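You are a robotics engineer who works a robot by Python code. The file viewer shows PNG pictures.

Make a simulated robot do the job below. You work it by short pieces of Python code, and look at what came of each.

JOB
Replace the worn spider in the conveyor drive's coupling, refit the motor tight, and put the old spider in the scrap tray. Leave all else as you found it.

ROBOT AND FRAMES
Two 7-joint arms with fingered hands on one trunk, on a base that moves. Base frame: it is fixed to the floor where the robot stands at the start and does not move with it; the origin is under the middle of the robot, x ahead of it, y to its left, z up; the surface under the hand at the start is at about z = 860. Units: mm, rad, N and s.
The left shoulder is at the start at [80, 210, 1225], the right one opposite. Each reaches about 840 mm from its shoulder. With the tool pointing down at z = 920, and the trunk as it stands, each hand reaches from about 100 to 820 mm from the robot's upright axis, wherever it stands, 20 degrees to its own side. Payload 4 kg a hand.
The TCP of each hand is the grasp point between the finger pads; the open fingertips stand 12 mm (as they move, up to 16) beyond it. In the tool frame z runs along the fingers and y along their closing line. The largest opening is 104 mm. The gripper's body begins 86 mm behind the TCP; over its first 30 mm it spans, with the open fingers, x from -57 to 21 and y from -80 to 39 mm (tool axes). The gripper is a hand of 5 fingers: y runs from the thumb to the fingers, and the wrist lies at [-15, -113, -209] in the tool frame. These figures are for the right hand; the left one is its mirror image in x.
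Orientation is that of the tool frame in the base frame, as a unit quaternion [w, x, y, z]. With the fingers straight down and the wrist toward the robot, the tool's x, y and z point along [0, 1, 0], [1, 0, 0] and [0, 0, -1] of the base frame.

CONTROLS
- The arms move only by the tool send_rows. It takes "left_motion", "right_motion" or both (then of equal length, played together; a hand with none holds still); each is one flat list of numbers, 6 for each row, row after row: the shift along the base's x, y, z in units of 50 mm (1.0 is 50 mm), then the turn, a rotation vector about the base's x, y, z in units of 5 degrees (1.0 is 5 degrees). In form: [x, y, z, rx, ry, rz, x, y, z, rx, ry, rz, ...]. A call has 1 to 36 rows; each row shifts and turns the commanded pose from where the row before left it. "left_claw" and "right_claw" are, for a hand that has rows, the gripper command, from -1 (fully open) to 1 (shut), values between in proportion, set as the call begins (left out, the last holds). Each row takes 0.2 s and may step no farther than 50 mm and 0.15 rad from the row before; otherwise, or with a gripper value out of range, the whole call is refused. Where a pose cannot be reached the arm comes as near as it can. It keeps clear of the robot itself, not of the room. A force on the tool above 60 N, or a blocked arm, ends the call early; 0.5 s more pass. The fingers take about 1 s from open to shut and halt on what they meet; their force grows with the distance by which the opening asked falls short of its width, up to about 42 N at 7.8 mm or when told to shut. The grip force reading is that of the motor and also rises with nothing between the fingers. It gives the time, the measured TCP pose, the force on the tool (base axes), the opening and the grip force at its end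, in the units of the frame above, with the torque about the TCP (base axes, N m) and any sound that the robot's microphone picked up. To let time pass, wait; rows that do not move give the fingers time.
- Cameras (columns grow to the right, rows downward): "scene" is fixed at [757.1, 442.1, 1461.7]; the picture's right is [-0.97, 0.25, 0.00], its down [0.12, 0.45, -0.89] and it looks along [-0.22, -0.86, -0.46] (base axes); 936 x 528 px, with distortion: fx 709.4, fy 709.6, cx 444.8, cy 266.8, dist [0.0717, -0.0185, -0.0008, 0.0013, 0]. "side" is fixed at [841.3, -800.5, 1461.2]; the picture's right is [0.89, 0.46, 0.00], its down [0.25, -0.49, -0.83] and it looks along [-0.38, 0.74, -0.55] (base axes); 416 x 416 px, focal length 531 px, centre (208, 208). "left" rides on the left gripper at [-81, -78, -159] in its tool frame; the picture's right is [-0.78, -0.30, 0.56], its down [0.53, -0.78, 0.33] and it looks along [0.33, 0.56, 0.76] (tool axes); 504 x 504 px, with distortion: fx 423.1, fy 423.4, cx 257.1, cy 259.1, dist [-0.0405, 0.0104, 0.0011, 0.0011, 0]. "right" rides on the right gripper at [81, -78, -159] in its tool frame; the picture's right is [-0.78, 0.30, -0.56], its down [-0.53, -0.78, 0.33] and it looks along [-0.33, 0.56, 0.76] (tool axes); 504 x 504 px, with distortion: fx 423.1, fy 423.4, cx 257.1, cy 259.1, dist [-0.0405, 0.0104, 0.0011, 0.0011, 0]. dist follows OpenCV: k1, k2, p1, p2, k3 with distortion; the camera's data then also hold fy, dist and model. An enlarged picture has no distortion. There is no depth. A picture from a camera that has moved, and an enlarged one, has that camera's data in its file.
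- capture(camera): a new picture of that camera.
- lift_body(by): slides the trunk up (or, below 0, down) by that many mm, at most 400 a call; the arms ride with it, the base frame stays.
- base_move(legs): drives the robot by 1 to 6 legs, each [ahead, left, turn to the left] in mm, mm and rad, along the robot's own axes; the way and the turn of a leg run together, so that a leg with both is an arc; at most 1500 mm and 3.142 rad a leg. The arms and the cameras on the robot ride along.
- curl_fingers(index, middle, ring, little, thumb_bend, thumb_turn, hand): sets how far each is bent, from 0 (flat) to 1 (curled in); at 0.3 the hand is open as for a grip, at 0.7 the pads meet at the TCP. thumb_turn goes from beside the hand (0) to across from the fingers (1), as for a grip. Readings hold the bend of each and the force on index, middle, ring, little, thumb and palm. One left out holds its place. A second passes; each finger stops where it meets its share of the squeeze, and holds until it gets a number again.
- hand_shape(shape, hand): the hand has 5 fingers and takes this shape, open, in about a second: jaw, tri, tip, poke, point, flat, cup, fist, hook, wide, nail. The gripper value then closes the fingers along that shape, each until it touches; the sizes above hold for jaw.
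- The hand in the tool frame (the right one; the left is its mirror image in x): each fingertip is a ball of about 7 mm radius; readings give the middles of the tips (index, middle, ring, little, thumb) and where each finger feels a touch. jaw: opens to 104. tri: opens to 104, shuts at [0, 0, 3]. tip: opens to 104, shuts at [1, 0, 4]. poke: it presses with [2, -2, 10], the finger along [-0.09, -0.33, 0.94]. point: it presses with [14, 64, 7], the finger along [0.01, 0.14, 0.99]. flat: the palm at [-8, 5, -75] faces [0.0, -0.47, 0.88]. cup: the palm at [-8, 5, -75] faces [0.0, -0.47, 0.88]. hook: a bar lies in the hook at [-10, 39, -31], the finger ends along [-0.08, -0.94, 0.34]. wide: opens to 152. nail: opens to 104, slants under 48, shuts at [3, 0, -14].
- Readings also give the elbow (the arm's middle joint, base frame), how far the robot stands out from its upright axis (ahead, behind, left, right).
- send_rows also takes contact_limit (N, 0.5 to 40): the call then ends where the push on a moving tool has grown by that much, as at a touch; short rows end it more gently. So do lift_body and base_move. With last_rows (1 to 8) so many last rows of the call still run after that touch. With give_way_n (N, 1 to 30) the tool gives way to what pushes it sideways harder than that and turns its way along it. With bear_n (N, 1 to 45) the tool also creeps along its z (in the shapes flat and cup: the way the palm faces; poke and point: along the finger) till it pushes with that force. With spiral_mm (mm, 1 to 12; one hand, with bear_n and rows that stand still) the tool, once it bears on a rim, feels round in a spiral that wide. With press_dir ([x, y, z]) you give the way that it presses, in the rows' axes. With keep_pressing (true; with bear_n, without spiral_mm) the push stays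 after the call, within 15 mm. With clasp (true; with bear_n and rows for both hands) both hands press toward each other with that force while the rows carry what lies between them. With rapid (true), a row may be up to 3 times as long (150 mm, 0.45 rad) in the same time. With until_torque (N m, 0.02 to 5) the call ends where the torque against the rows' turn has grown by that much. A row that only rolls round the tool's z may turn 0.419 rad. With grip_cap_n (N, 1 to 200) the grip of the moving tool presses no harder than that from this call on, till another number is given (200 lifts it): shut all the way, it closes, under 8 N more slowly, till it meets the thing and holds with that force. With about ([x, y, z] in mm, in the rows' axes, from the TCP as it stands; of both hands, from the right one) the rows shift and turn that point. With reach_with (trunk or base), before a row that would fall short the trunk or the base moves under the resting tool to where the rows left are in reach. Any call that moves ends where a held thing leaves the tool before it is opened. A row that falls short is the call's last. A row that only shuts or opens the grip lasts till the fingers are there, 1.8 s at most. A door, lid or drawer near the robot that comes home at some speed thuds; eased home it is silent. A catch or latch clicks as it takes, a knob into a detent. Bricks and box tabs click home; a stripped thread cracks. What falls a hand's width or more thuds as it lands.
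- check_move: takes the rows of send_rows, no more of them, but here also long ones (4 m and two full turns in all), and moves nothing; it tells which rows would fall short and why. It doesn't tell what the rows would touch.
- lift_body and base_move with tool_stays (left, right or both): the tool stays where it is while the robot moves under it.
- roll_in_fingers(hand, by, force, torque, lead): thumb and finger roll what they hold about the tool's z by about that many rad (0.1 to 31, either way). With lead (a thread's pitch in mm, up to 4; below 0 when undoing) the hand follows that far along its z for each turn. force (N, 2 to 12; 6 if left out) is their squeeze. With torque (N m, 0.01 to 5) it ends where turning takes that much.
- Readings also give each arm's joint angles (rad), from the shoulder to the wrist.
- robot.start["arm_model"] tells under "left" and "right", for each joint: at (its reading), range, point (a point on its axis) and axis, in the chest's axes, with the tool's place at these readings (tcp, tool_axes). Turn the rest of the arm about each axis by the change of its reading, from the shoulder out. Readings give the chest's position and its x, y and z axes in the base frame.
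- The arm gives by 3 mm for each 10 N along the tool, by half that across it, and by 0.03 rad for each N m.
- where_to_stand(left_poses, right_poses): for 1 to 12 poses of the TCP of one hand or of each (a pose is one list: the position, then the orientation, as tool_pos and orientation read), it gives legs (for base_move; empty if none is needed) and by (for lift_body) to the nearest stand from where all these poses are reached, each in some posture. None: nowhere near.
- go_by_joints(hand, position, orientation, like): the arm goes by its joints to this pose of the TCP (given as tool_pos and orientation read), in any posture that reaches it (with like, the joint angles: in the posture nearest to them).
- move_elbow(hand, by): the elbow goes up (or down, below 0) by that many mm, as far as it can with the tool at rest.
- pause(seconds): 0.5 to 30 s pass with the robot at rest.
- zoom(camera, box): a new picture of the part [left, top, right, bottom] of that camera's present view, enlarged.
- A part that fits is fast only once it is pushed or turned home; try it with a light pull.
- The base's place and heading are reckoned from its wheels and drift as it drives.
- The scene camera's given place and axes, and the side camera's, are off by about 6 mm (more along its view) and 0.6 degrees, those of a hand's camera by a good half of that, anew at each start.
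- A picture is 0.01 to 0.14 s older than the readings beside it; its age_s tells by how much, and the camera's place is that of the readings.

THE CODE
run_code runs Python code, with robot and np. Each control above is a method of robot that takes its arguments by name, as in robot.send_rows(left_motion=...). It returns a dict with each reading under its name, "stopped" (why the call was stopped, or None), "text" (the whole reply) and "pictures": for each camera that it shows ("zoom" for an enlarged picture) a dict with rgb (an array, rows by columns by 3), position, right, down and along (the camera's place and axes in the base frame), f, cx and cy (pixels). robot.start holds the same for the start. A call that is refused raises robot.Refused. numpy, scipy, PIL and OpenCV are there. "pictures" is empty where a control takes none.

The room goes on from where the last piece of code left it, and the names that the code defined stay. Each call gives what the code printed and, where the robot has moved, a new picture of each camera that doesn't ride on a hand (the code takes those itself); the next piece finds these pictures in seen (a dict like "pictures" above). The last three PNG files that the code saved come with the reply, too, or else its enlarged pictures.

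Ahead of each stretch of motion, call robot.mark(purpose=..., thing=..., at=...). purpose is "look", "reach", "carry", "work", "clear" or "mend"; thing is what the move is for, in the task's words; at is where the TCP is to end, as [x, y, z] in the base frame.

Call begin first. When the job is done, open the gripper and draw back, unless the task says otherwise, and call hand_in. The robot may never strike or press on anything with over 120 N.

Request:
begin()

```text
The code runs in /workdir/runs/start0.
clock: 0.0
left_tool_pos: [588.3, 78.6, 1183.2]
left_orientation: [-0.001, 0.707, 0.707, 0.0]
left_ft_force: [0.3, 0.7, 0.1]
left_wrist_torque: [0.01, -0.01, 0.01]
left_width: 103.6
left_grasp_force: 0.0
left_shape: jaw
left_bend: [0.3, 0.3, 0.3, 0.3, 0.3, 0.97]
left_finger forces: [0.0, 0.0, 0.0, 0.0, 0.0, 0.0]
left_fingertips: [[-6.0, 57.4, 2.9], [11.3, 59.0, 3.9], [28.1, 60.0, 0.1], [42.9, 56.9, -19.5], [-0.7, -59.1, 1.7]]
left_joint angles: [-0.515, 1.321, 0.339, 1.365, -0.555, -1.93, -0.077]
left_elbow: [327.7, 62.5, 1131.0]
right_tool_pos: [455.4, -378.4, 1181.6]
right_orientation: [-0.002, 0.707, 0.707, 0.001]
right_ft_force: [0.0, -0.6, -0.4]
right_wrist_torque: [0.02, -0.02, 0.03]
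right_width: 103.4
right_grasp_force: 0.2
right_shape: jaw
right_bend: [0.3, 0.3, 0.3, 0.3, 0.3, 0.97]
right_finger forces: [0.1, 0.0, 0.0, 0.0, 0.0, 0.0]
right_fingertips: [[6.1, 57.7, 2.8], [-11.1, 59.5, 3.8], [-28.0, 59.4, 0.4], [-43.4, 56.2, -19.4], [-0.1, -59.2, 2.2]]
right_joint angles: [1.038, 1.297, -0.499, 1.731, 1.052, -2.014, 0.19]
right_elbow: [219.2, -459.2, 1124.6]
trunk travel left (down, up): [-600.0, 240.0]
robot x, y, heading: [0.1, -3.3, -0.003]
stands out: [663.0, 270.0, 296.0, 530.0]
chest position: [4.1, -1.9, 1223.9]
chest axes: [[1.0, 0.0, -0.0028], [0.0, 1.0, 0.0014], [0.0028, -0.0014, 1.0]]
at 0 s; pictures: scene, side
```

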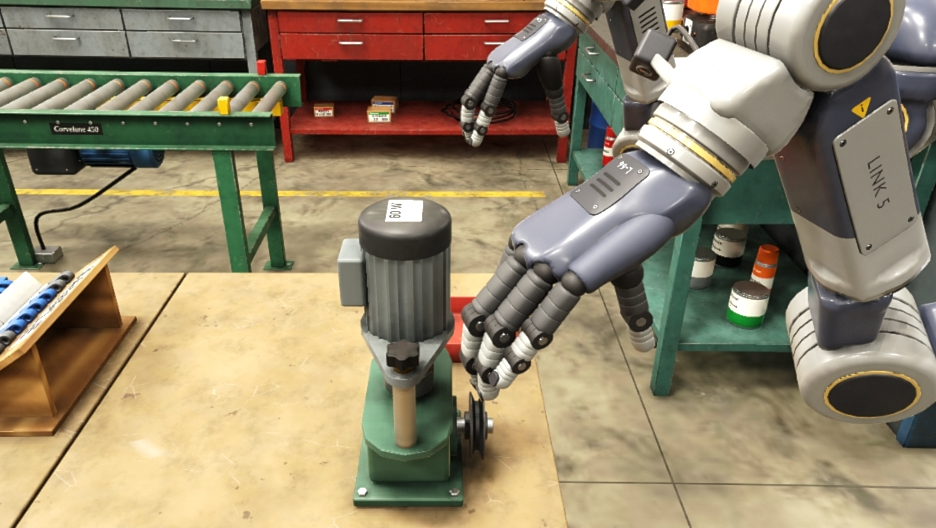

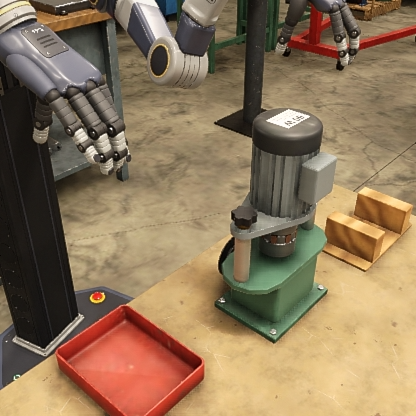

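```python
from PIL import Image
import cv2
def save(p,name):
    Image.fromarray(p['rgb']).save(name)
print(robot.start.keys())
print(robot.start['arm_model'])
for k,p in robot.start['pictures'].items():
    print(k,{a:b for a,b in p.items() if a!='rgb'})
r=robot.zoom(camera='side',box=[200,90,360,350]); print(r['text']); save(r['pictures']['zoom'],'a.png')
r=robot.zoom(camera='scene',box=[280,180,560,520]); save(r['pictures']['zoom'],'b.png')
print({a:b for a,b in r['pictures']['zoom'].items() if a!='rgb'})
r=robot.zoom(camera='scene',box=[0,220,240,460]); save(r['pictures']['zoom'],'c.png')
```

```text
dict_keys(['stopped', 'text', 'clock', 'left_tool_pos', 'left_orientation', 'left_ft_force', 'left_wrist_torque', 'left_width', 'left_grasp_force', 'left_shape', 'left_bend', 'left_finger forces', 'left_fingertips', 'left_joint angles', 'left_elbow', 'right_tool_pos', 'right_orientation', 'right_ft_force', 'right_wrist_torque', 'right_width', 'right_grasp_force', 'right_shape', 'right_bend', 'right_finger forces', 'right_fingertips', 'right_joint angles', 'right_elbow', 'trunk travel left (down, up)', 'robot x, y, heading', 'stands out', 'chest position', 'chest axes', 'pictures', 'arm_model'])
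{'left': {'at': [-0.51574, 1.32034, 0.33772, 1.36467, -0.55519, -1.93121, -0.0761], 'range': [[-1.8675, 1.8675], [-1.15192, 2.16421], [-2.56563, 2.56563], [0.03491, 2.56563], [-2.86234, 2.86234], [-2.00713, 2.00713], [-3.00197, 3.00197]], 'point': [[76.4, 211.8, 70.0], [76.6, 211.7, 0.0], [152.5, 168.7, -22.0], [322.3, 64.8, -91.7], [358.1, 81.9, -2.0], [466.1, 96.7, 170.4], [508.5, 96.6, 114.7]], 'axis': [[-0.0028, 0.0014, 1.0], [-0.4931, -0.87, -0.0001], [-0.8435, 0.4781, 0.2448], [-0.3947, -0.8608, 0.3211], [-0.5292, -0.0727, -0.8454], [0.0605, -0.997, 0.0479], [-0.6054, 0.0015, 0.7959]], 'slides': [False, False, False, False, False, False, False], 'tcp': [580.5, 81.3, -38.2], 'tool_axes': [[0.0001, 1.0, -0.0018], [1.0, -0.0001, 0.0045], [0.0045, -0.0018, -1.0]]}, 'right': {'at': [1.03899, 1.29678, -0.50004, 1.73224, 1.05296, -2.01481, 0.19094], 'range': [[-1.8675, 1.8675], [-1.15192, 2.16421], [-2.56563, 2.56563], [0.03491, 2.56563], [-2.86234, 2.86234], [-2.00713, 2.00713], [-3.00197, 3.00197]], 'point': [[76.4, -208.2, 70.6], [76.6, -208.3, 0.6], [120.6, -283.0, -23.5], [212.6, -458.1, -96.7], [244.1, -425.3, -9.8], [335.0, -390.1, 169.3], [377.4, -390.1, 113.6]], 'axis': [[0.0028, -0.0014, -1.0], [-0.8619, -0.5071, -0.0017], [0.4889, -0.8301, -0.2681], [-0.6919, -0.5562, 0.4604], [0.4458, 0.1725, 0.8783], [0.1511, -0.9817, 0.1161], [0.6052, -0.001, -0.7961]], 'slides': [False, False, False, False, False, False, False], 'tcp': [449.4, -375.3, -39.4], 'tool_axes': [[-0.0001, 1.0, -0.0014], [1.0, 0.0001, 0.0042], [0.0042, -0.0014, -1.0]]}}
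scene {'position': array([ 757.1,  442.1, 1461.7]), 'right': array([-0.9688,  0.248 ,  0.    ]), 'down': array([ 0.115 ,  0.4495, -0.8858]), 'along': array([-0.2196, -0.8582, -0.464 ]), 'f': 709.4, 'cx': 444.8, 'cy': 266.8, 'fy': 709.6, 'dist': array([ 0.0717, -0.0185, -0.0008,  0.0013,  0.    ]), 'model': 'radial', 'age_s': 0.095}
right {'position': array([ 378.7, -297.2, 1340.4]), 'right': array([ 0.2962, -0.7768,  0.5556]), 'down': array([-0.777 , -0.5343, -0.3328]), 'along': array([ 0.5554, -0.3331, -0.762 ]), 'f': 423.1, 'cx': 257.1, 'cy': 259.1, 'fy': 423.4, 'dist': array([-0.0405,  0.0104,  0.0011,  0.0011,  0.    ]), 'model': 'radial', 'age_s': 0.046}
left {'position': array([ 509.5,   -3.7, 1341.5]), 'right': array([-0.2973, -0.7752, -0.5572]), 'down': array([-0.777 ,  0.5357, -0.3307]), 'along': array([ 0.555 ,  0.3346, -0.7616]), 'f': 423.1, 'cx': 257.1, 'cy': 259.1, 'fy': 423.4, 'dist': array([-0.0405,  0.0104,  0.0011,  0.0011,  0.    ]), 'model': 'radial', 'age_s': 0.043}
side {'position': array([ 841.3, -800.5, 1461.2]), 'right': array([0.8887, 0.4586, 0.    ]), 'down': array([ 0.2537, -0.4917, -0.833 ]), 'along': array([-0.382 ,  0.7403, -0.5533]), 'f': 531.0, 'cx': 208.0, 'cy': 208.0, 'age_s': 0.053}
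1.60 times; it has an f, cx and cy of its own
{'position': array([ 757.1,  442.1, 1461.7]), 'right': array([-0.9688,  0.248 ,  0.    ]), 'down': array([ 0.115 ,  0.4495, -0.8858]), 'along': array([-0.2196, -0.8582, -0.464 ]), 'f': 1104.0, 'cx': 506.4, 'cy': 134.7, 'age_s': 0.095}
at 0 s; pictures: a.png, b.png, c.png
```

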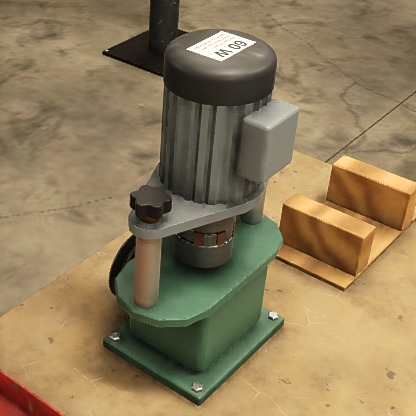

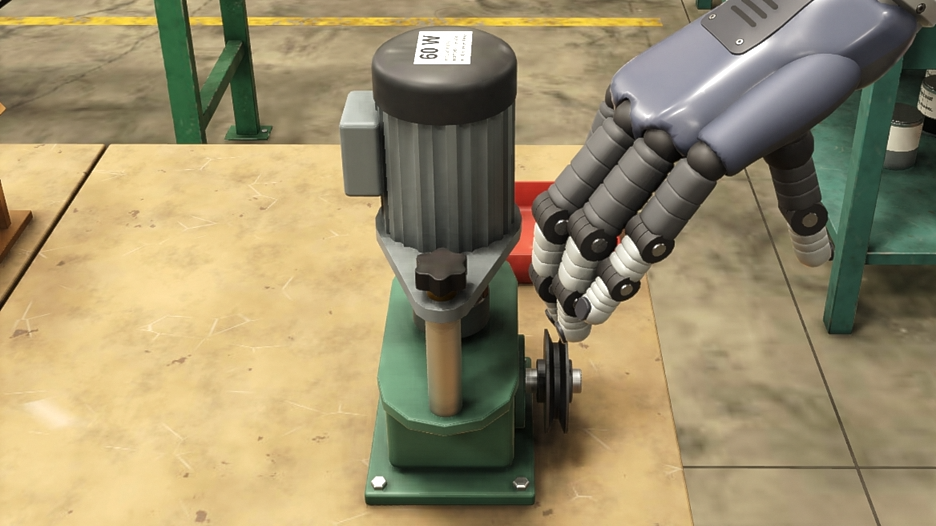

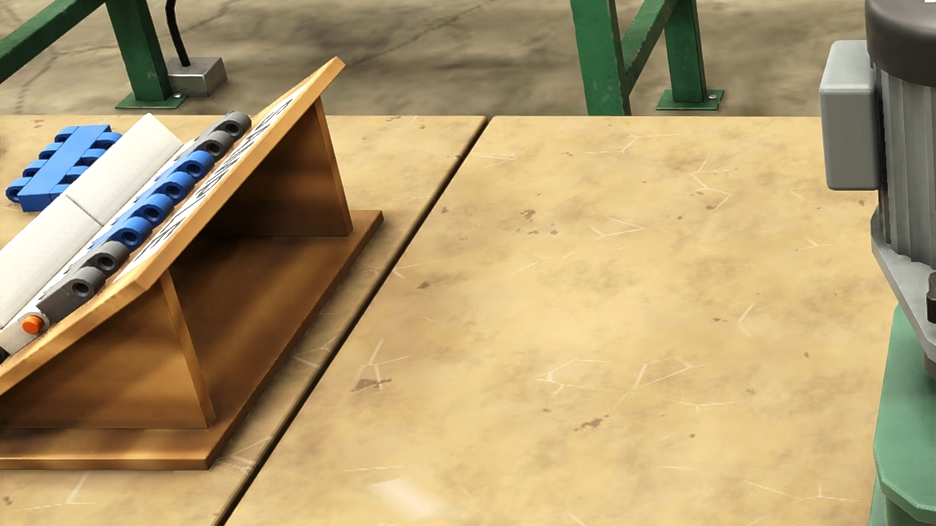

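```python
for c in ['left','right']:
    r=robot.capture(camera=c); p=r['pictures'][c]; save(p,c+'.png'); globals()['p0'+c]=p
r=robot.zoom(camera='side',box=[215,185,335,305]); save(r['pictures']['zoom'],'a.png')
```

```text
at 0 s; pictures: left.png, right.png, a.png
```

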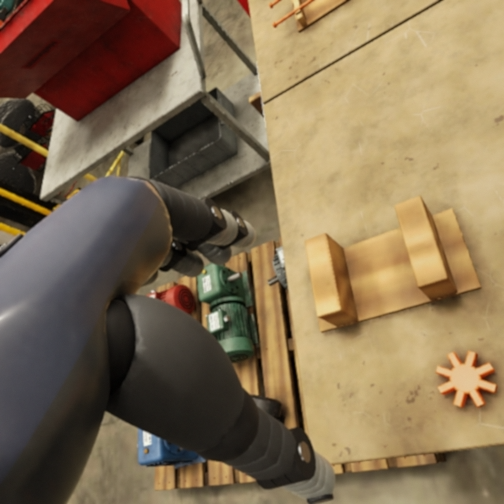

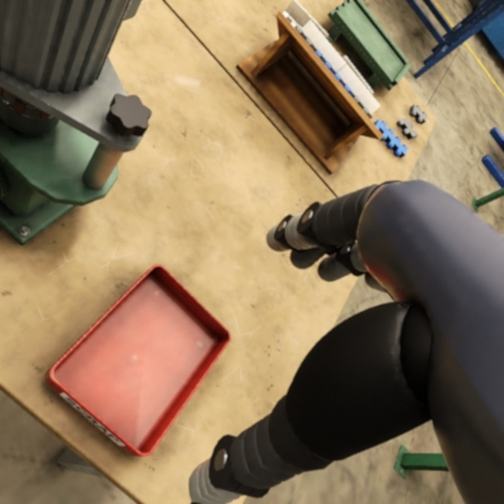

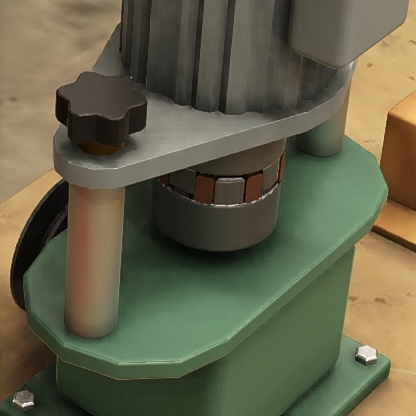

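```python
from scipy.spatial.transform import Rotation as Rot
def ray(p,u,v):
    if 'dist' in p and p.get('dist') is not None:
        K=np.array([[p['f'],0,p['cx']],[0,p.get('fy',p['f']),p['cy']],[0,0,1]])
        x,y=cv2.undistortPoints(np.array([[[u,v]]],float),K,np.array(p['dist']))[0,0]
    else:
        x=(u-p['cx'])/p['f']; y=(v-p['cy'])/p.get('fy',p['f'])
    d=np.array(p['right'])*x+np.array(p['down'])*y+np.array(p['along'])
    return np.array(p['position'],float),d/np.linalg.norm(d)
def onz(p,u,v,z):
    o,d=ray(p,u,v); return o+d*(z-o[2])/d[2]
def tri(*obs):
    A=np.zeros((3,3));b=np.zeros(3);rs=[]
    for p,u,v in obs:
        o,d=ray(p,u,v);M=np.eye(3)-np.outer(d,d);A+=M;b+=M@o;rs.append((o,M))
    x=np.linalg.solve(A,b)
    return x,[round(float(np.linalg.norm(M@(x-o))),1) for o,M in rs]
def proj(p,X):
    X=np.atleast_2d(np.array(X,float))-np.array(p['position'])
    c=np.stack([X@np.array(p['right']),X@np.array(p['down']),X@np.array(p['along'])],1)
    K=np.array([[p['f'],0,p['cx']],[0,p.get('fy',p['f']),p['cy']],[0,0,1]],float)
    d=np.array(p['dist'],float) if p.get('dist') is not None else np.zeros(5)
    return cv2.projectPoints(c,np.zeros(3),np.zeros(3),K,d)[0][:,0]
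def zoom(cam,box,name,scale=2):
    r=robot.zoom(camera=cam,box=box);p=r['pictures']['zoom']
    im=Image.fromarray(p['rgb'])
    if scale!=1: im=im.resize((im.width*scale,im.height*scale),Image.LANCZOS)
    im.save(name)
    q=dict(p); q['f']=p['f']*scale; q['cx']=(p['cx']+.5)*scale-.5; q['cy']=(p['cy']+.5)*scale-.5
    if 'fy' in q: q['fy']=p['fy']*scale
    q['rgb']=np.array(im)
    return q
np.set_printoptions(precision=1,suppress=True)
zl=zoom('left',[290,180,504,430],'a.png')
zr=zoom('right',[0,0,200,250],'b.png')
zt=zoom('right',[30,255,240,465],'c.png')
```

```text
at 0 s; pictures: a.png, b.png, c.png
```

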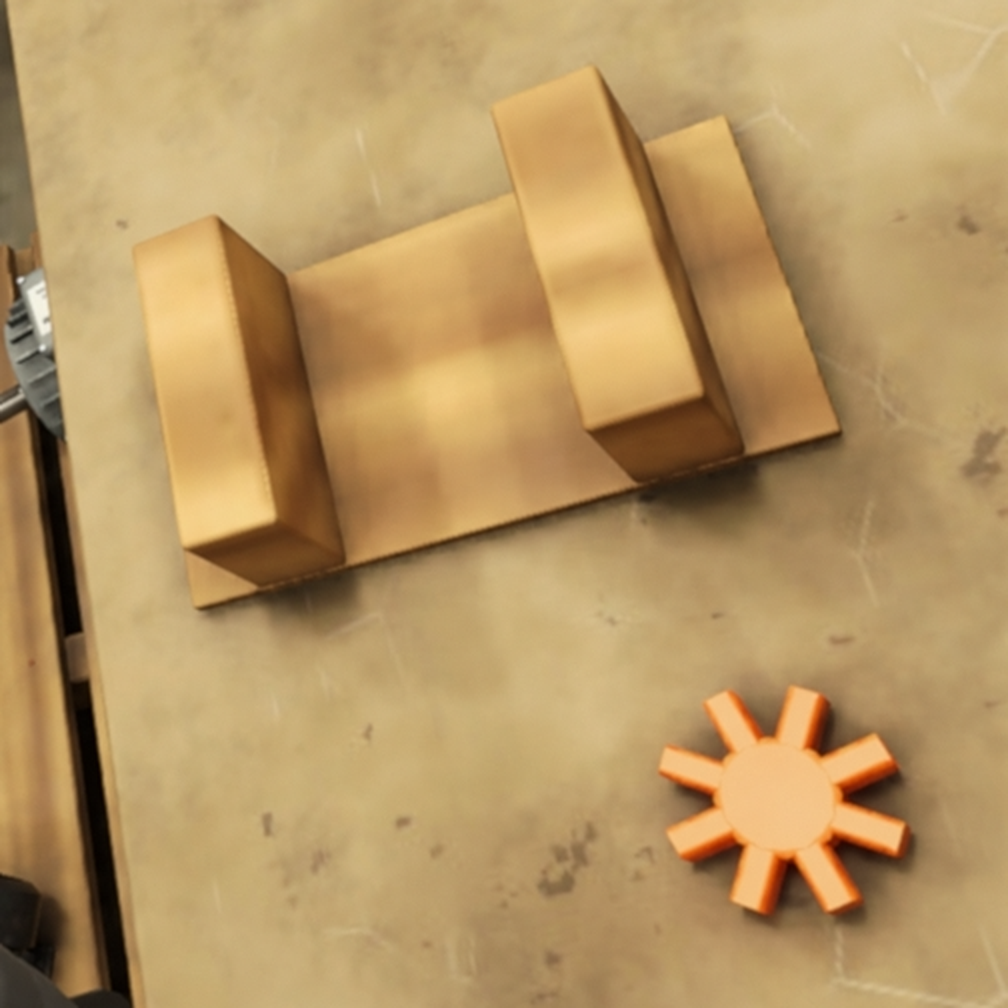

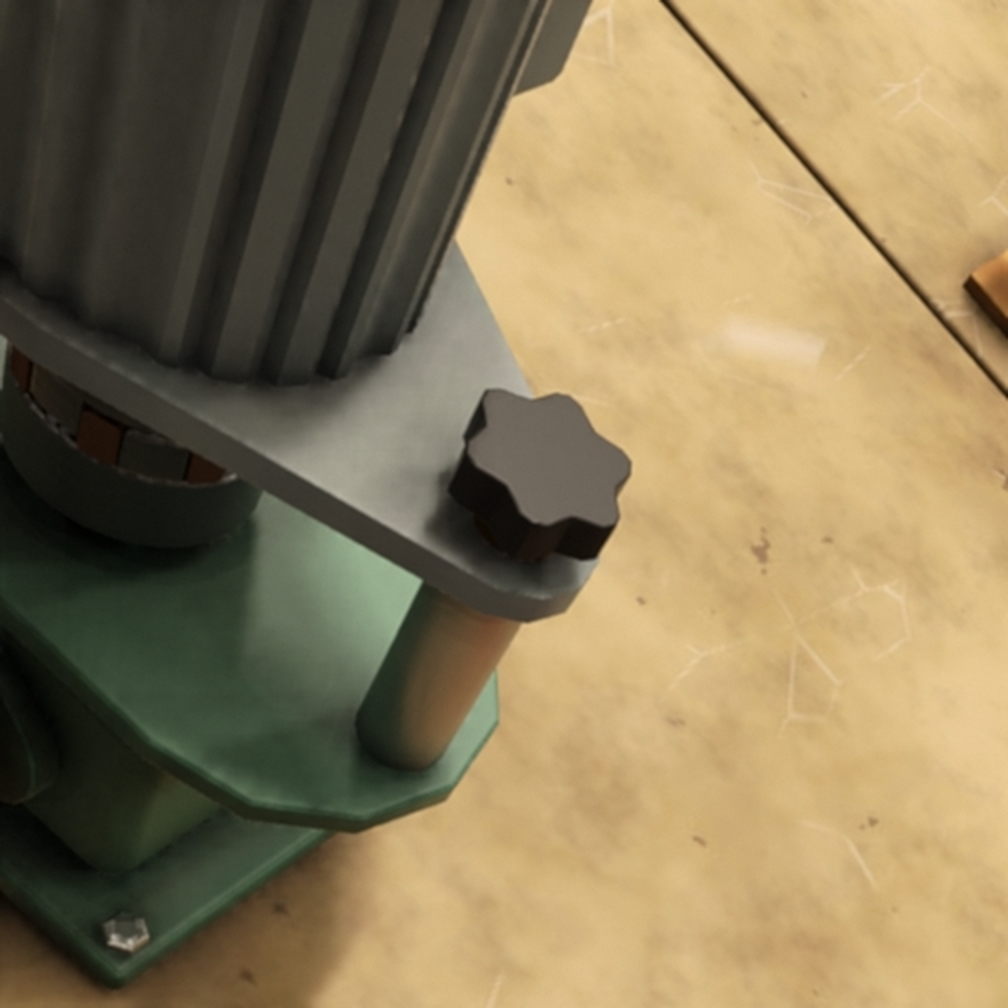

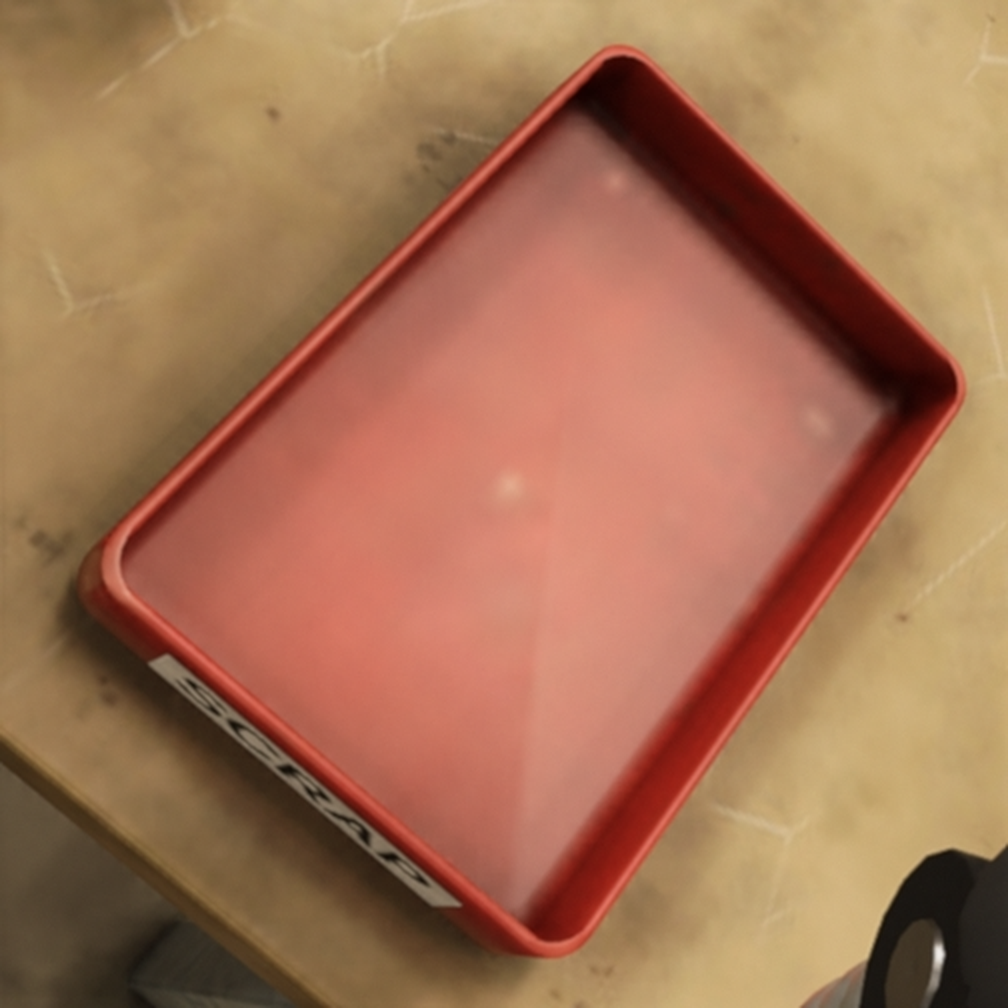

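```python
S=robot.start['pictures']['scene']; D=robot.start['pictures']['side']
zs1=zoom('scene',[340,300,470,430],'a.png',1)
zs2=zoom('side',[205,185,295,275],'b.png',2)
zs3=zoom('side',[300,170,416,286],'c.png',2)
print('spider', onz(zl,778,795,875))
for n,uv in dict(a=(198,608),b=(840,432),c=(723,117)).items(): print('cradle base',n,onz(zl,*uv,863))
for uv in [(620,45),(965,385),(565,955),(103,570)]: print('tray',onz(zt,*uv,890))
print('knobR',tri((zr,548,457),(D,243.5,214)))
print('motor top',tri((S,405,213),(D,287,121)))
print('table edge',onz(zt,0,735,860),onz(zt,335,1005,860), onz(S,537,370,860),onz(S,563,520,860),onz(S,200,273,860),onz(S,470,273,860))
```

```text
spider [586.9  38.1 875. ]
cradle base a [709.2 160.1 863. ]
cradle base b [662.  -22.7 863. ]
cradle base c [758.8 -47.3 863. ]
tray [ 618.2 -375.5  890. ]
tray [ 586.4 -498.   890. ]
tray [ 426.4 -457.6  890. ]
tray [ 456.2 -335.   890. ]
knobR (array([ 621. , -268.7, 1072.5]), [2.2, 2.2])
motor top (array([ 638.8, -195.6, 1179.9]), [4.8, 4.8])
table edge [ 425.1 -337.3  860. ] [ 403.5 -425.   860. ] [ 423.6 -330.6  860. ] [494.9 -67.9 860. ] [ 901.8 -755.8  860. ] [ 434.4 -636.3  860. ]
at 0 s; pictures: a.png, b.png, c.png
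```

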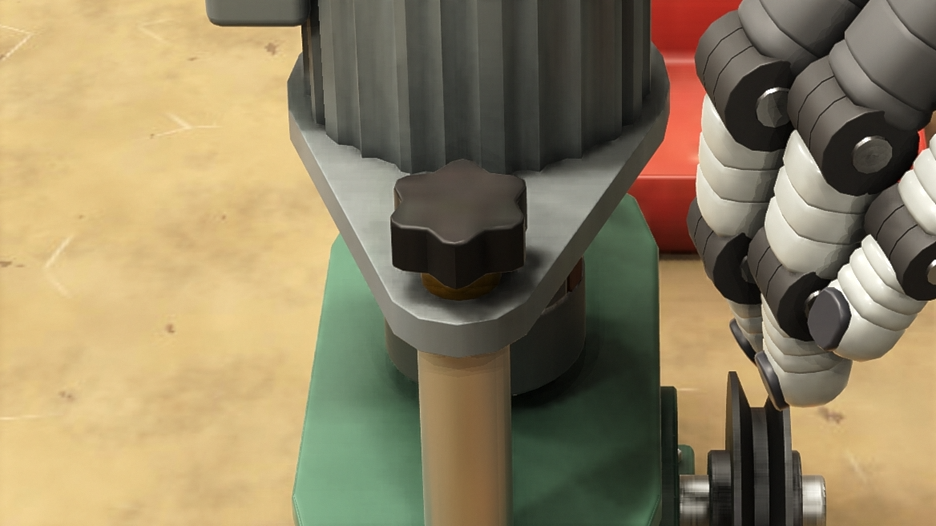

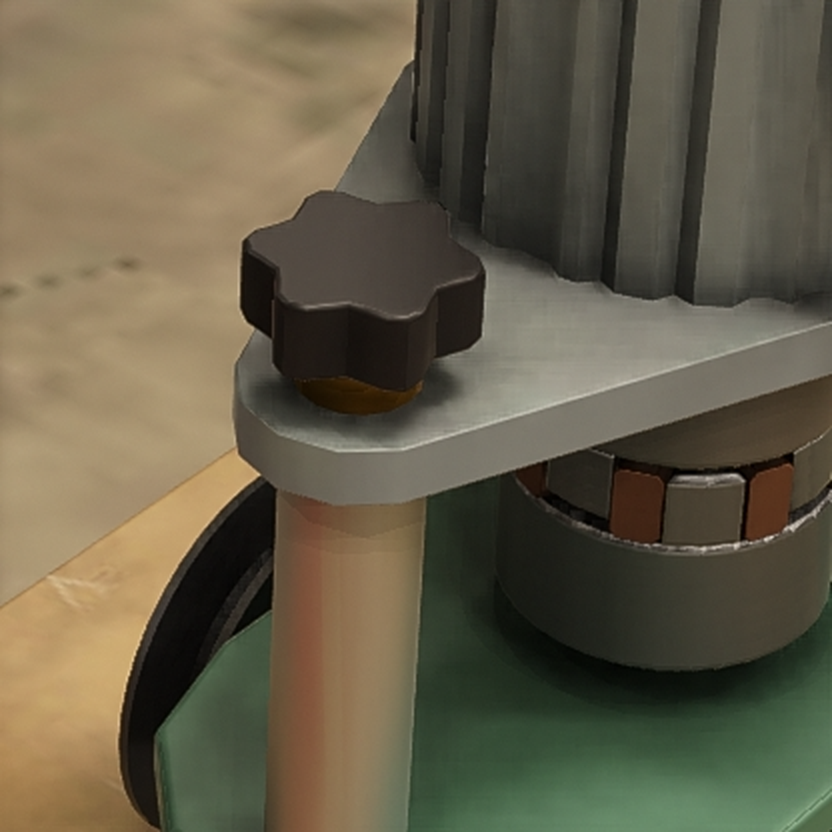

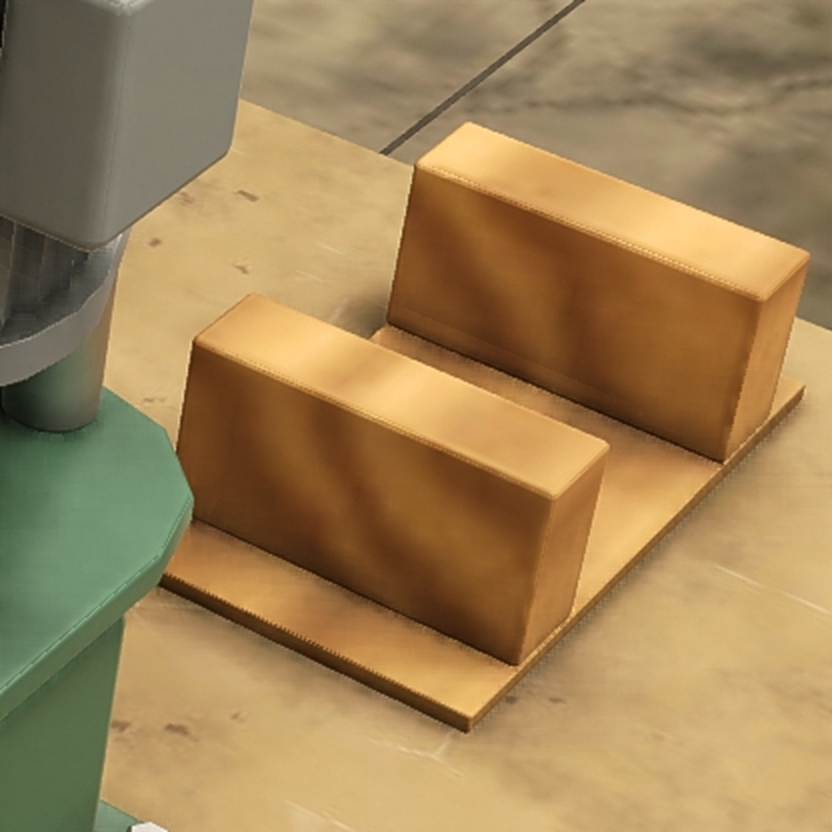

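```python
zs4=zoom('scene',[330,190,480,290],'a.png',1)
zs5=zoom('side',[245,100,345,200],'b.png',2)
zs6=zoom('side',[210,240,340,350],'c.png',2)
```

```text
at 0 s; pictures: a.png, b.png, c.png
```

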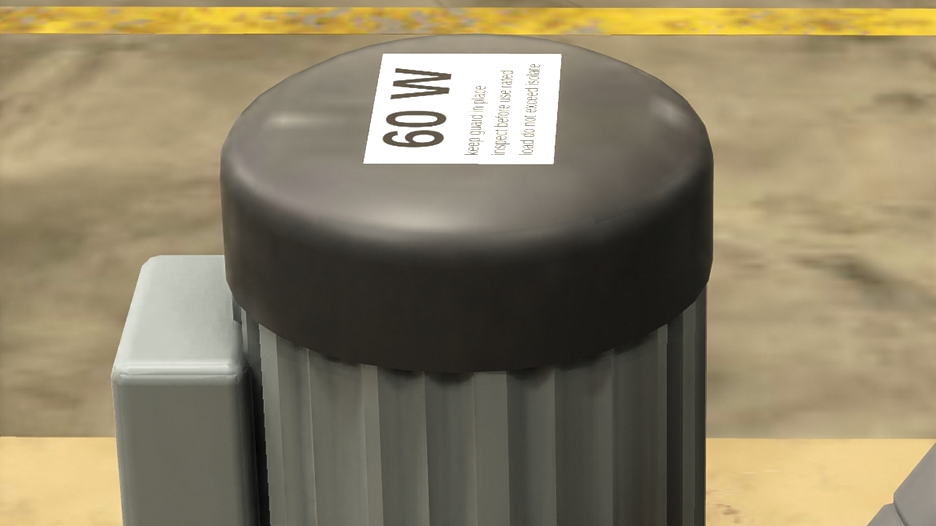

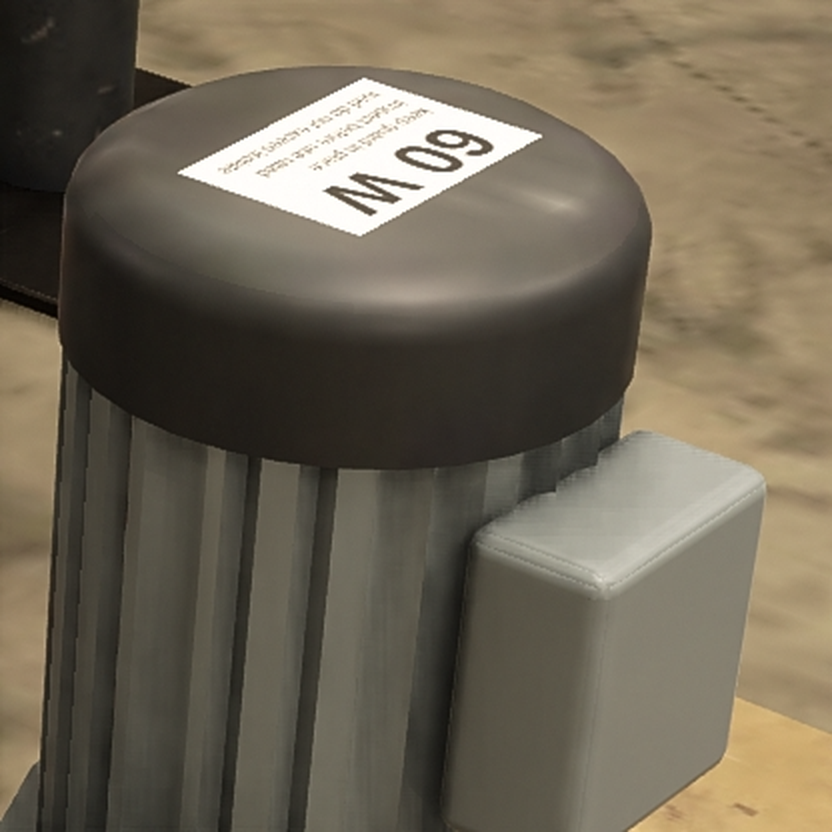

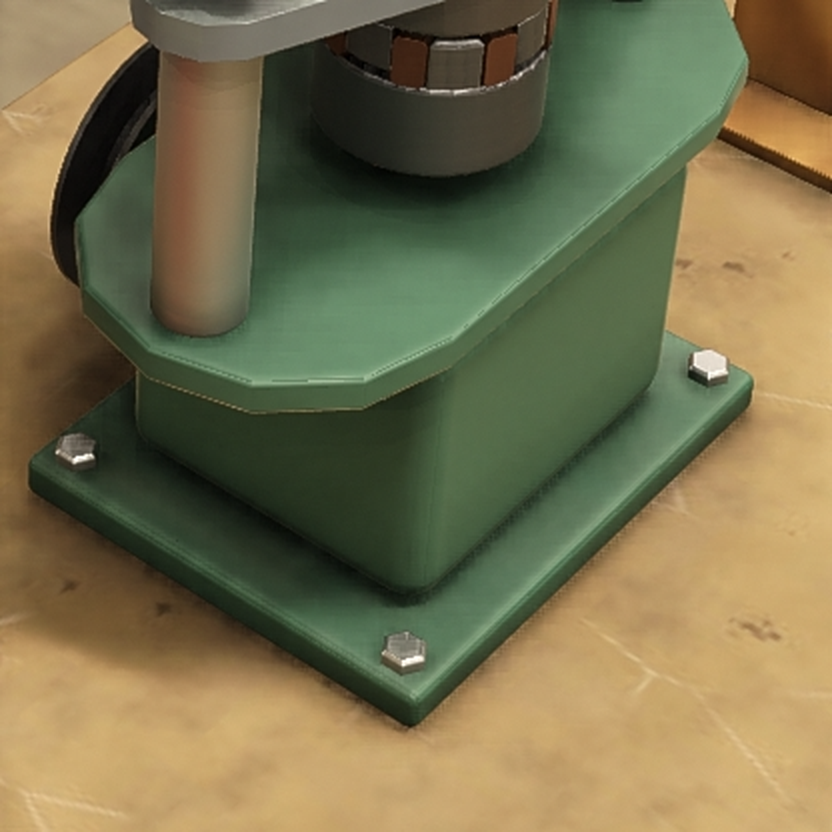

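```python
zs7=zoom('scene',[335,390,510,515],'a.png',1)
zs8=zoom('side',[45,280,215,416],'b.png',2)
zs9=zoom('left',[430,345,504,419],'c.png',2)
```

```text
at 0 s; pictures: a.png, b.png, c.png
```

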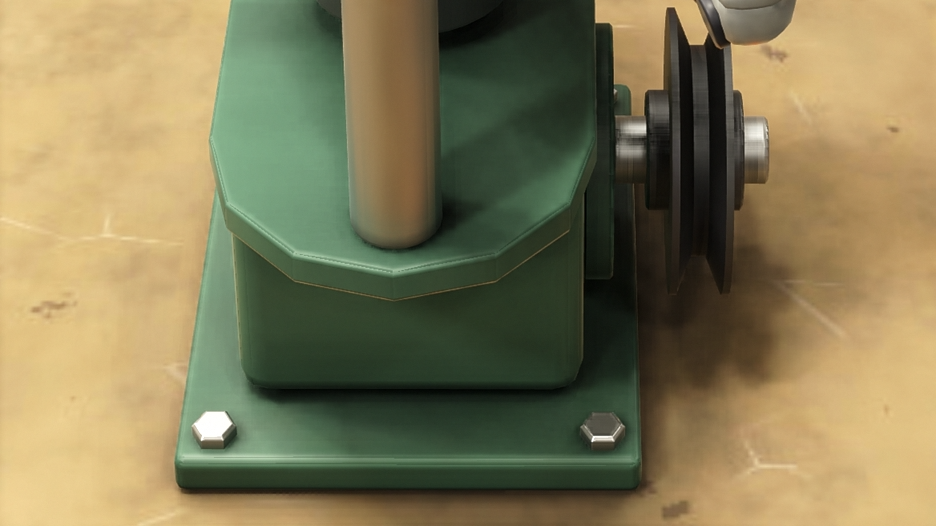

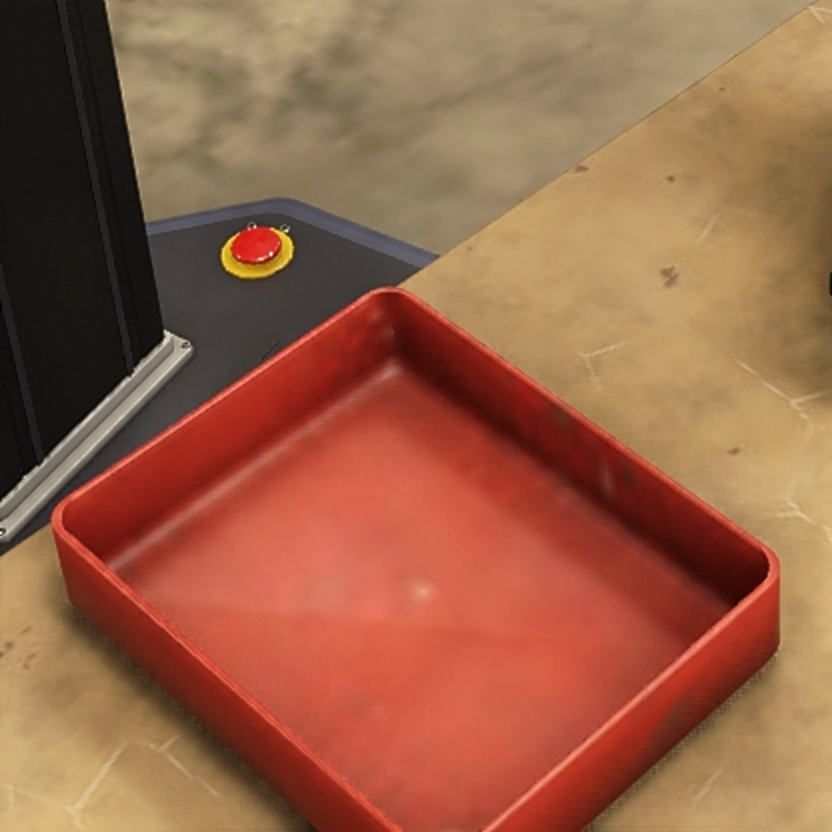

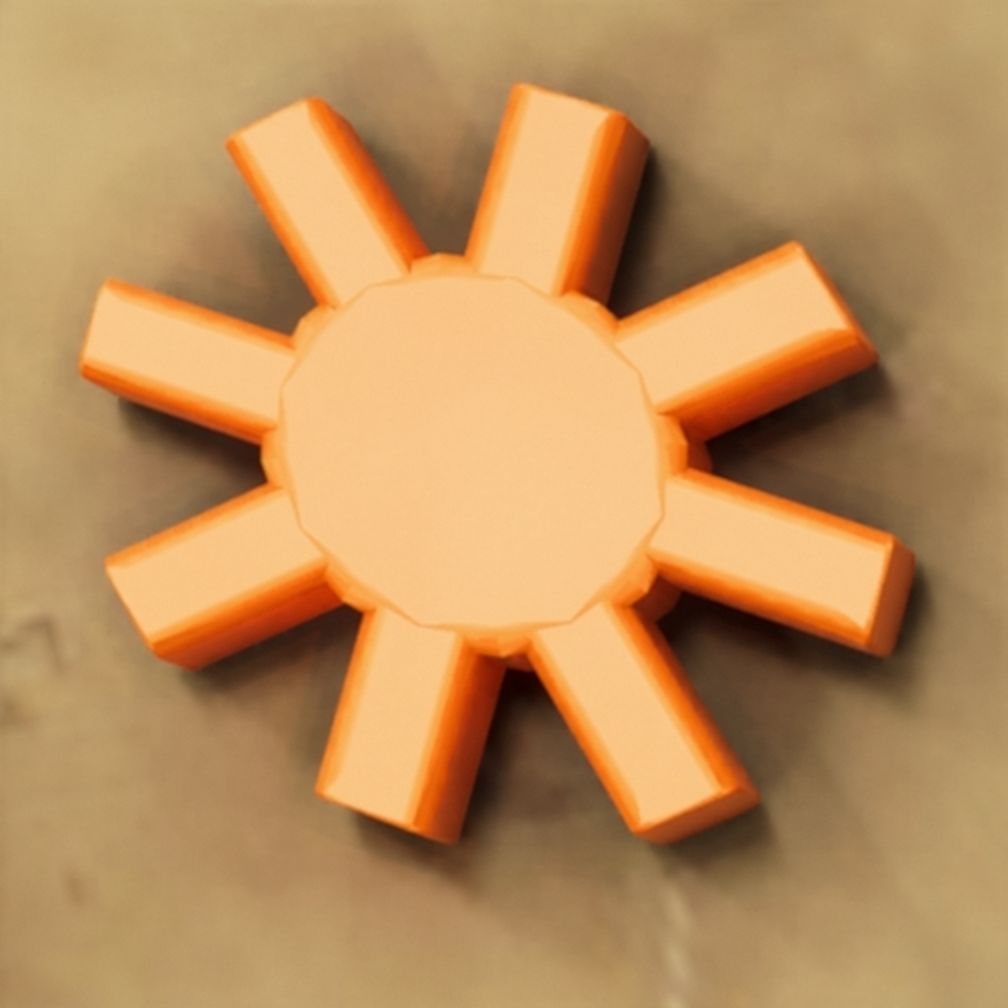

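```python
from scipy.optimize import least_squares
def corr(p,c):
    # c: dpos(3), rotvec(3) in camera axes
    q=dict(p); A=np.stack([p['right'],p['down'],p['along']],1).astype(float)
    U,_,Vt=np.linalg.svd(A); A=U@Vt
    q['position']=np.array(p['position'])+A@c[:3]
    B=A@Rot.from_rotvec(c[3:]).as_matrix()
    q['right'],q['down'],q['along']=B.T
    return q
names=dict(cx=639,cy=-196,th=-0.25,zt=860,la=17,lb=22,ztop=1180,ba=48,bb=62,zb=872,kb=75,zk=1072,
  qx=710,qy=56,qth=-0.25,qa=50,qb1=40,qb2=70,qz=915,qB=95,qzb=865,qA=50,sx=587,sy=38,hr=28,zh=1000)
def W(P,a,b,z,pre='c'):
    th=P['th'] if pre=='c' else P['qth']; x,y=(P['cx'],P['cy']) if pre=='c' else (P['qx'],P['qy'])
    return [x+a*np.cos(th)-b*np.sin(th),y+a*np.sin(th)+b*np.cos(th),z]
OBS=[]
def ob(cam,p,uv,fn,s=2.): OBS.append((cam,p,np.array(uv,float),fn,s))
for (sa,sb),u1,u2 in [((1,-1),(382,54),(360,236)),((-1,-1),(561,54),(178,172)),((-1,1),(554,164),(364,78)),((1,1),(363,163),(542,134))]:
    f=lambda P,sa=sa,sb=sb:W(P,sa*P['la'],sb*P['lb'],P['ztop'])
    ob('S',zs4,u1,f,1.);ob('D',zs5,u2,f,1.5)
B=lambda sa,sb:(lambda P:W(P,sa*P['ba'],sb*P['bb'],P['zb']))
ob('D',zs6,(76,448),B(-1,-1));ob('D',zs6,(404,648),B(1,-1));ob('D',zs6,(709,364),B(1,1))
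ob('S',zs7,(213,425),B(1,1));ob('S',zs7,(602,425),B(-1,1));ob('R',zr,(127,931),B(-1,-1))
KR=lambda P:W(P,0,-P['kb'],P['zk']); KL=lambda P:W(P,0,P['kb'],P['zk'])
ob('D',zs2,(364,255),KR);ob('R',zr,(549,458),KR);ob('S',zs1,(458,201),KL)
Q=lambda sa,k,sb:(lambda P:W(P,sa*P['qa'],sb*P[k],P['qz'],'q'))
for (sa,k,sb),u1,u2 in [((-1,'qb1',-1),(251,293),(586,431)),((-1,'qb2',-1),(193,341),(704,397)),((1,'qb2',-1),(555,499),(594,65)),((1,'qb1',-1),(609,445),(491,105)),
   ((-1,'qb2',1),(470,122),(184,549)),((-1,'qb1',1),(414,166),(276,522)),((1,'qb1',1),(762,301),(216,214)),((1,'qb2',1),(810,254),(132,248))]:
    ob('D',zs3,u1,Q(sa,k,sb),2.5);ob('L',zl,u2,Q(sa,k,sb),2.5)
QB=lambda sa,sb,z='qzb':(lambda P:W(P,sa*P['qA'],sb*P['qB'],P[z],'q'))
ob('D',zs3,(469,719),QB(1,-1));ob('D',zs3,(804,386),QB(1,1));ob('D',zs3,(469,731),QB(1,-1,'zt'))
ob('L',zl,(723,116),QB(1,-1));ob('L',zl,(840,431),QB(-1,-1));ob('L',zl,(198,606),QB(-1,1))
FREE=[]  # table marks
def fr(*o): FREE.append(o)
fr(('D',zs8,(669,276),3),('R',zt,(0,0),1e6)) if False else None
fr(('D',zs8,(734,451),3),('R',zt,(272,114),3))
fr(('D',zs8,(804,416),4),('R',zt,(183,37),4))
fr(('D',zs8,(590,372),4),('R',zt,(68,315),4))
fr(('D',zs6,(757,630),6),('S',zs7,(52,307),6))
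fr(('D',zs6,(648,678),4),('S',zs7,(107,236),4))
def solve(OBS,FREE,names,extra=None):
    keys=list(names); cams=['S','D','L','R']
    x0=np.r_[[names[k] for k in keys],np.zeros(24),np.array([onz(o[0][1],*o[0][2],860)[:2] for o in FREE]).ravel()]
    def un(x):
        P=dict(zip(keys,x)); C={c:x[len(keys)+6*i:len(keys)+6*i+6] for i,c in enumerate(cams)}
        return P,C,x[len(keys)+24:].reshape(-1,2)
    def res(x):
        P,C,F=un(x); r=[]
        for cam,p,uv,fn,s in OBS: r+=list((proj(corr(p,C[cam]),fn(P))[0]-uv)/s)
        for o,xy in zip(FREE,F):
            for cam,p,uv,s in o: r+=list((proj(corr(p,C[cam]),[*xy,P['zt']])[0]-np.array(uv))/s)
        for c in cams:
            k=1 if c in 'SD' else .55
            r+=list(C[c][:3]/(np.array([3.5,3.5,6])*k))+list(C[c][3:]/(0.006*k))
        r.append((P['zt']-860)/2)
        r+=[(P[k]-names[k])/1000 for k in keys]
        if extra: r+=extra(P)
        return np.array(r)
    s=least_squares(res,x0,loss='soft_l1',x_scale='jac')
    cov=np.linalg.pinv(s.jac.T@s.jac)
    P,C,F=un(s.x)
    print({k:(round(P[k],3 if 'th' in k else 1),round(np.sqrt(cov[i,i]),3 if 'th' in k else 1)) for i,k in enumerate(keys)})
    for c in C: print(c,C[c][:3],np.round(np.degrees(C[c][3:]),2).tolist())
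    print(np.round(s.fun,1).tolist())
    return P,C
np.set_printoptions(legacy='1.25')
P,C=solve(OBS,FREE,names)
print(KR(P),KL(P))
```

```text
{'cx': (639.6, 1.9), 'cy': (-187.5, 1.9), 'th': (-0.25, 0.004), 'zt': (860.4, 1.8), 'la': (17.1, 0.1), 'lb': (25.1, 0.2), 'ztop': (1181.0, 1.5), 'ba': (50.0, 0.3), 'bb': (66.1, 0.5), 'zb': (876.9, 1.9), 'kb': (84.9, 0.6), 'zk': (1076.1, 1.5), 'qx': (733.1, 2.2), 'qy': (59.5, 2.3), 'qth': (-0.251, 0.003), 'qa': (49.6, 0.3), 'qb1': (42.7, 0.4), 'qb2': (71.6, 0.5), 'qz': (918.4, 1.8), 'qB': (94.4, 0.6), 'qzb': (864.3, 2.0), 'qA': (49.7, 0.4), 'sx': (587.0, 1000.0), 'sy': (38.0, 1000.0), 'hr': (28.0, 1000.0), 'zh': (1000.0, 1000.0)}
S [-3.2 -0.4  3.7] [-0.61, 0.02, -0.14]
D [-1.3 -1.  -3.1] [0.12, -0.06, -0.24]
L [-1.   0.9  0.1] [-0.11, -0.15, 0.07]
R [-0.2  0.5  4. ] [0.0, 0.0, -0.01]
[0.6, -0.1, 0.2, -0.3, -0.0, 0.3, -0.5, 0.3, -0.8, -0.4, -0.7, -0.6, 0.0, 0.2, 0.6, 0.6, 0.5, -0.1, 0.4, 0.3, 0.1, -0.6, 0.2, -0.1, -0.2, 0.3, -0.3, 0.3, 0.0, 0.1, -0.0, 0.2, 0.3, -0.3, 0.5, 0.2, 0.0, -0.0, 0.0, -0.2, 0.2, -0.3, -0.5, -0.3, 0.4, -0.1, 0.2, 0.2, -0.0, 0.3, -1.4, 0.4, -0.2, 0.2, 0.5, -0.8, 0.3, 0.0, 0.1, -0.2, 0.1, 0.0, 0.1, 0.3, 0.3, -0.4, 0.7, 0.0, -0.2, 0.3, -0.7, 0.2, 0.2, 0.1, -0.7, -0.2, -0.7, 0.7, 0.6, 0.8, -0.4, 0.4, -2.0, -2.6, 0.7, -0.9, -1.4, -3.2, 0.5, -0.6, -0.1, 0.5, 0.1, 0.6, 0.1, 0.1, 0.2, 0.0, -0.9, -0.1, 0.6, -1.8, 0.1, -0.4, -0.4, -0.3, -0.5, 0.3, -0.2, -0.7, -0.5, 0.5, 0.0, -0.6, -0.8, 0.3, -0.1, 0.3, 1.2, 0.0, 0.0, -0.0, 0.2, 0.0, 0.0, -0.0, 0.0, 0.0, 0.0, 0.0, 0.0, 0.0, 0.0, 0.0, 0.0, 0.0, 0.0, -0.0, -0.0, 0.0, 0.0, 0.0, -0.0, -0.0, -0.0, 0.0, 0.0, 0.0, 0.0]
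[618.619264550143, -269.67800937317304, 1076.112232366616] [660.6282822357341, -105.251005141856, 1076.112232366616]
at 0 s; pictures: none, as the robot has not moved
```

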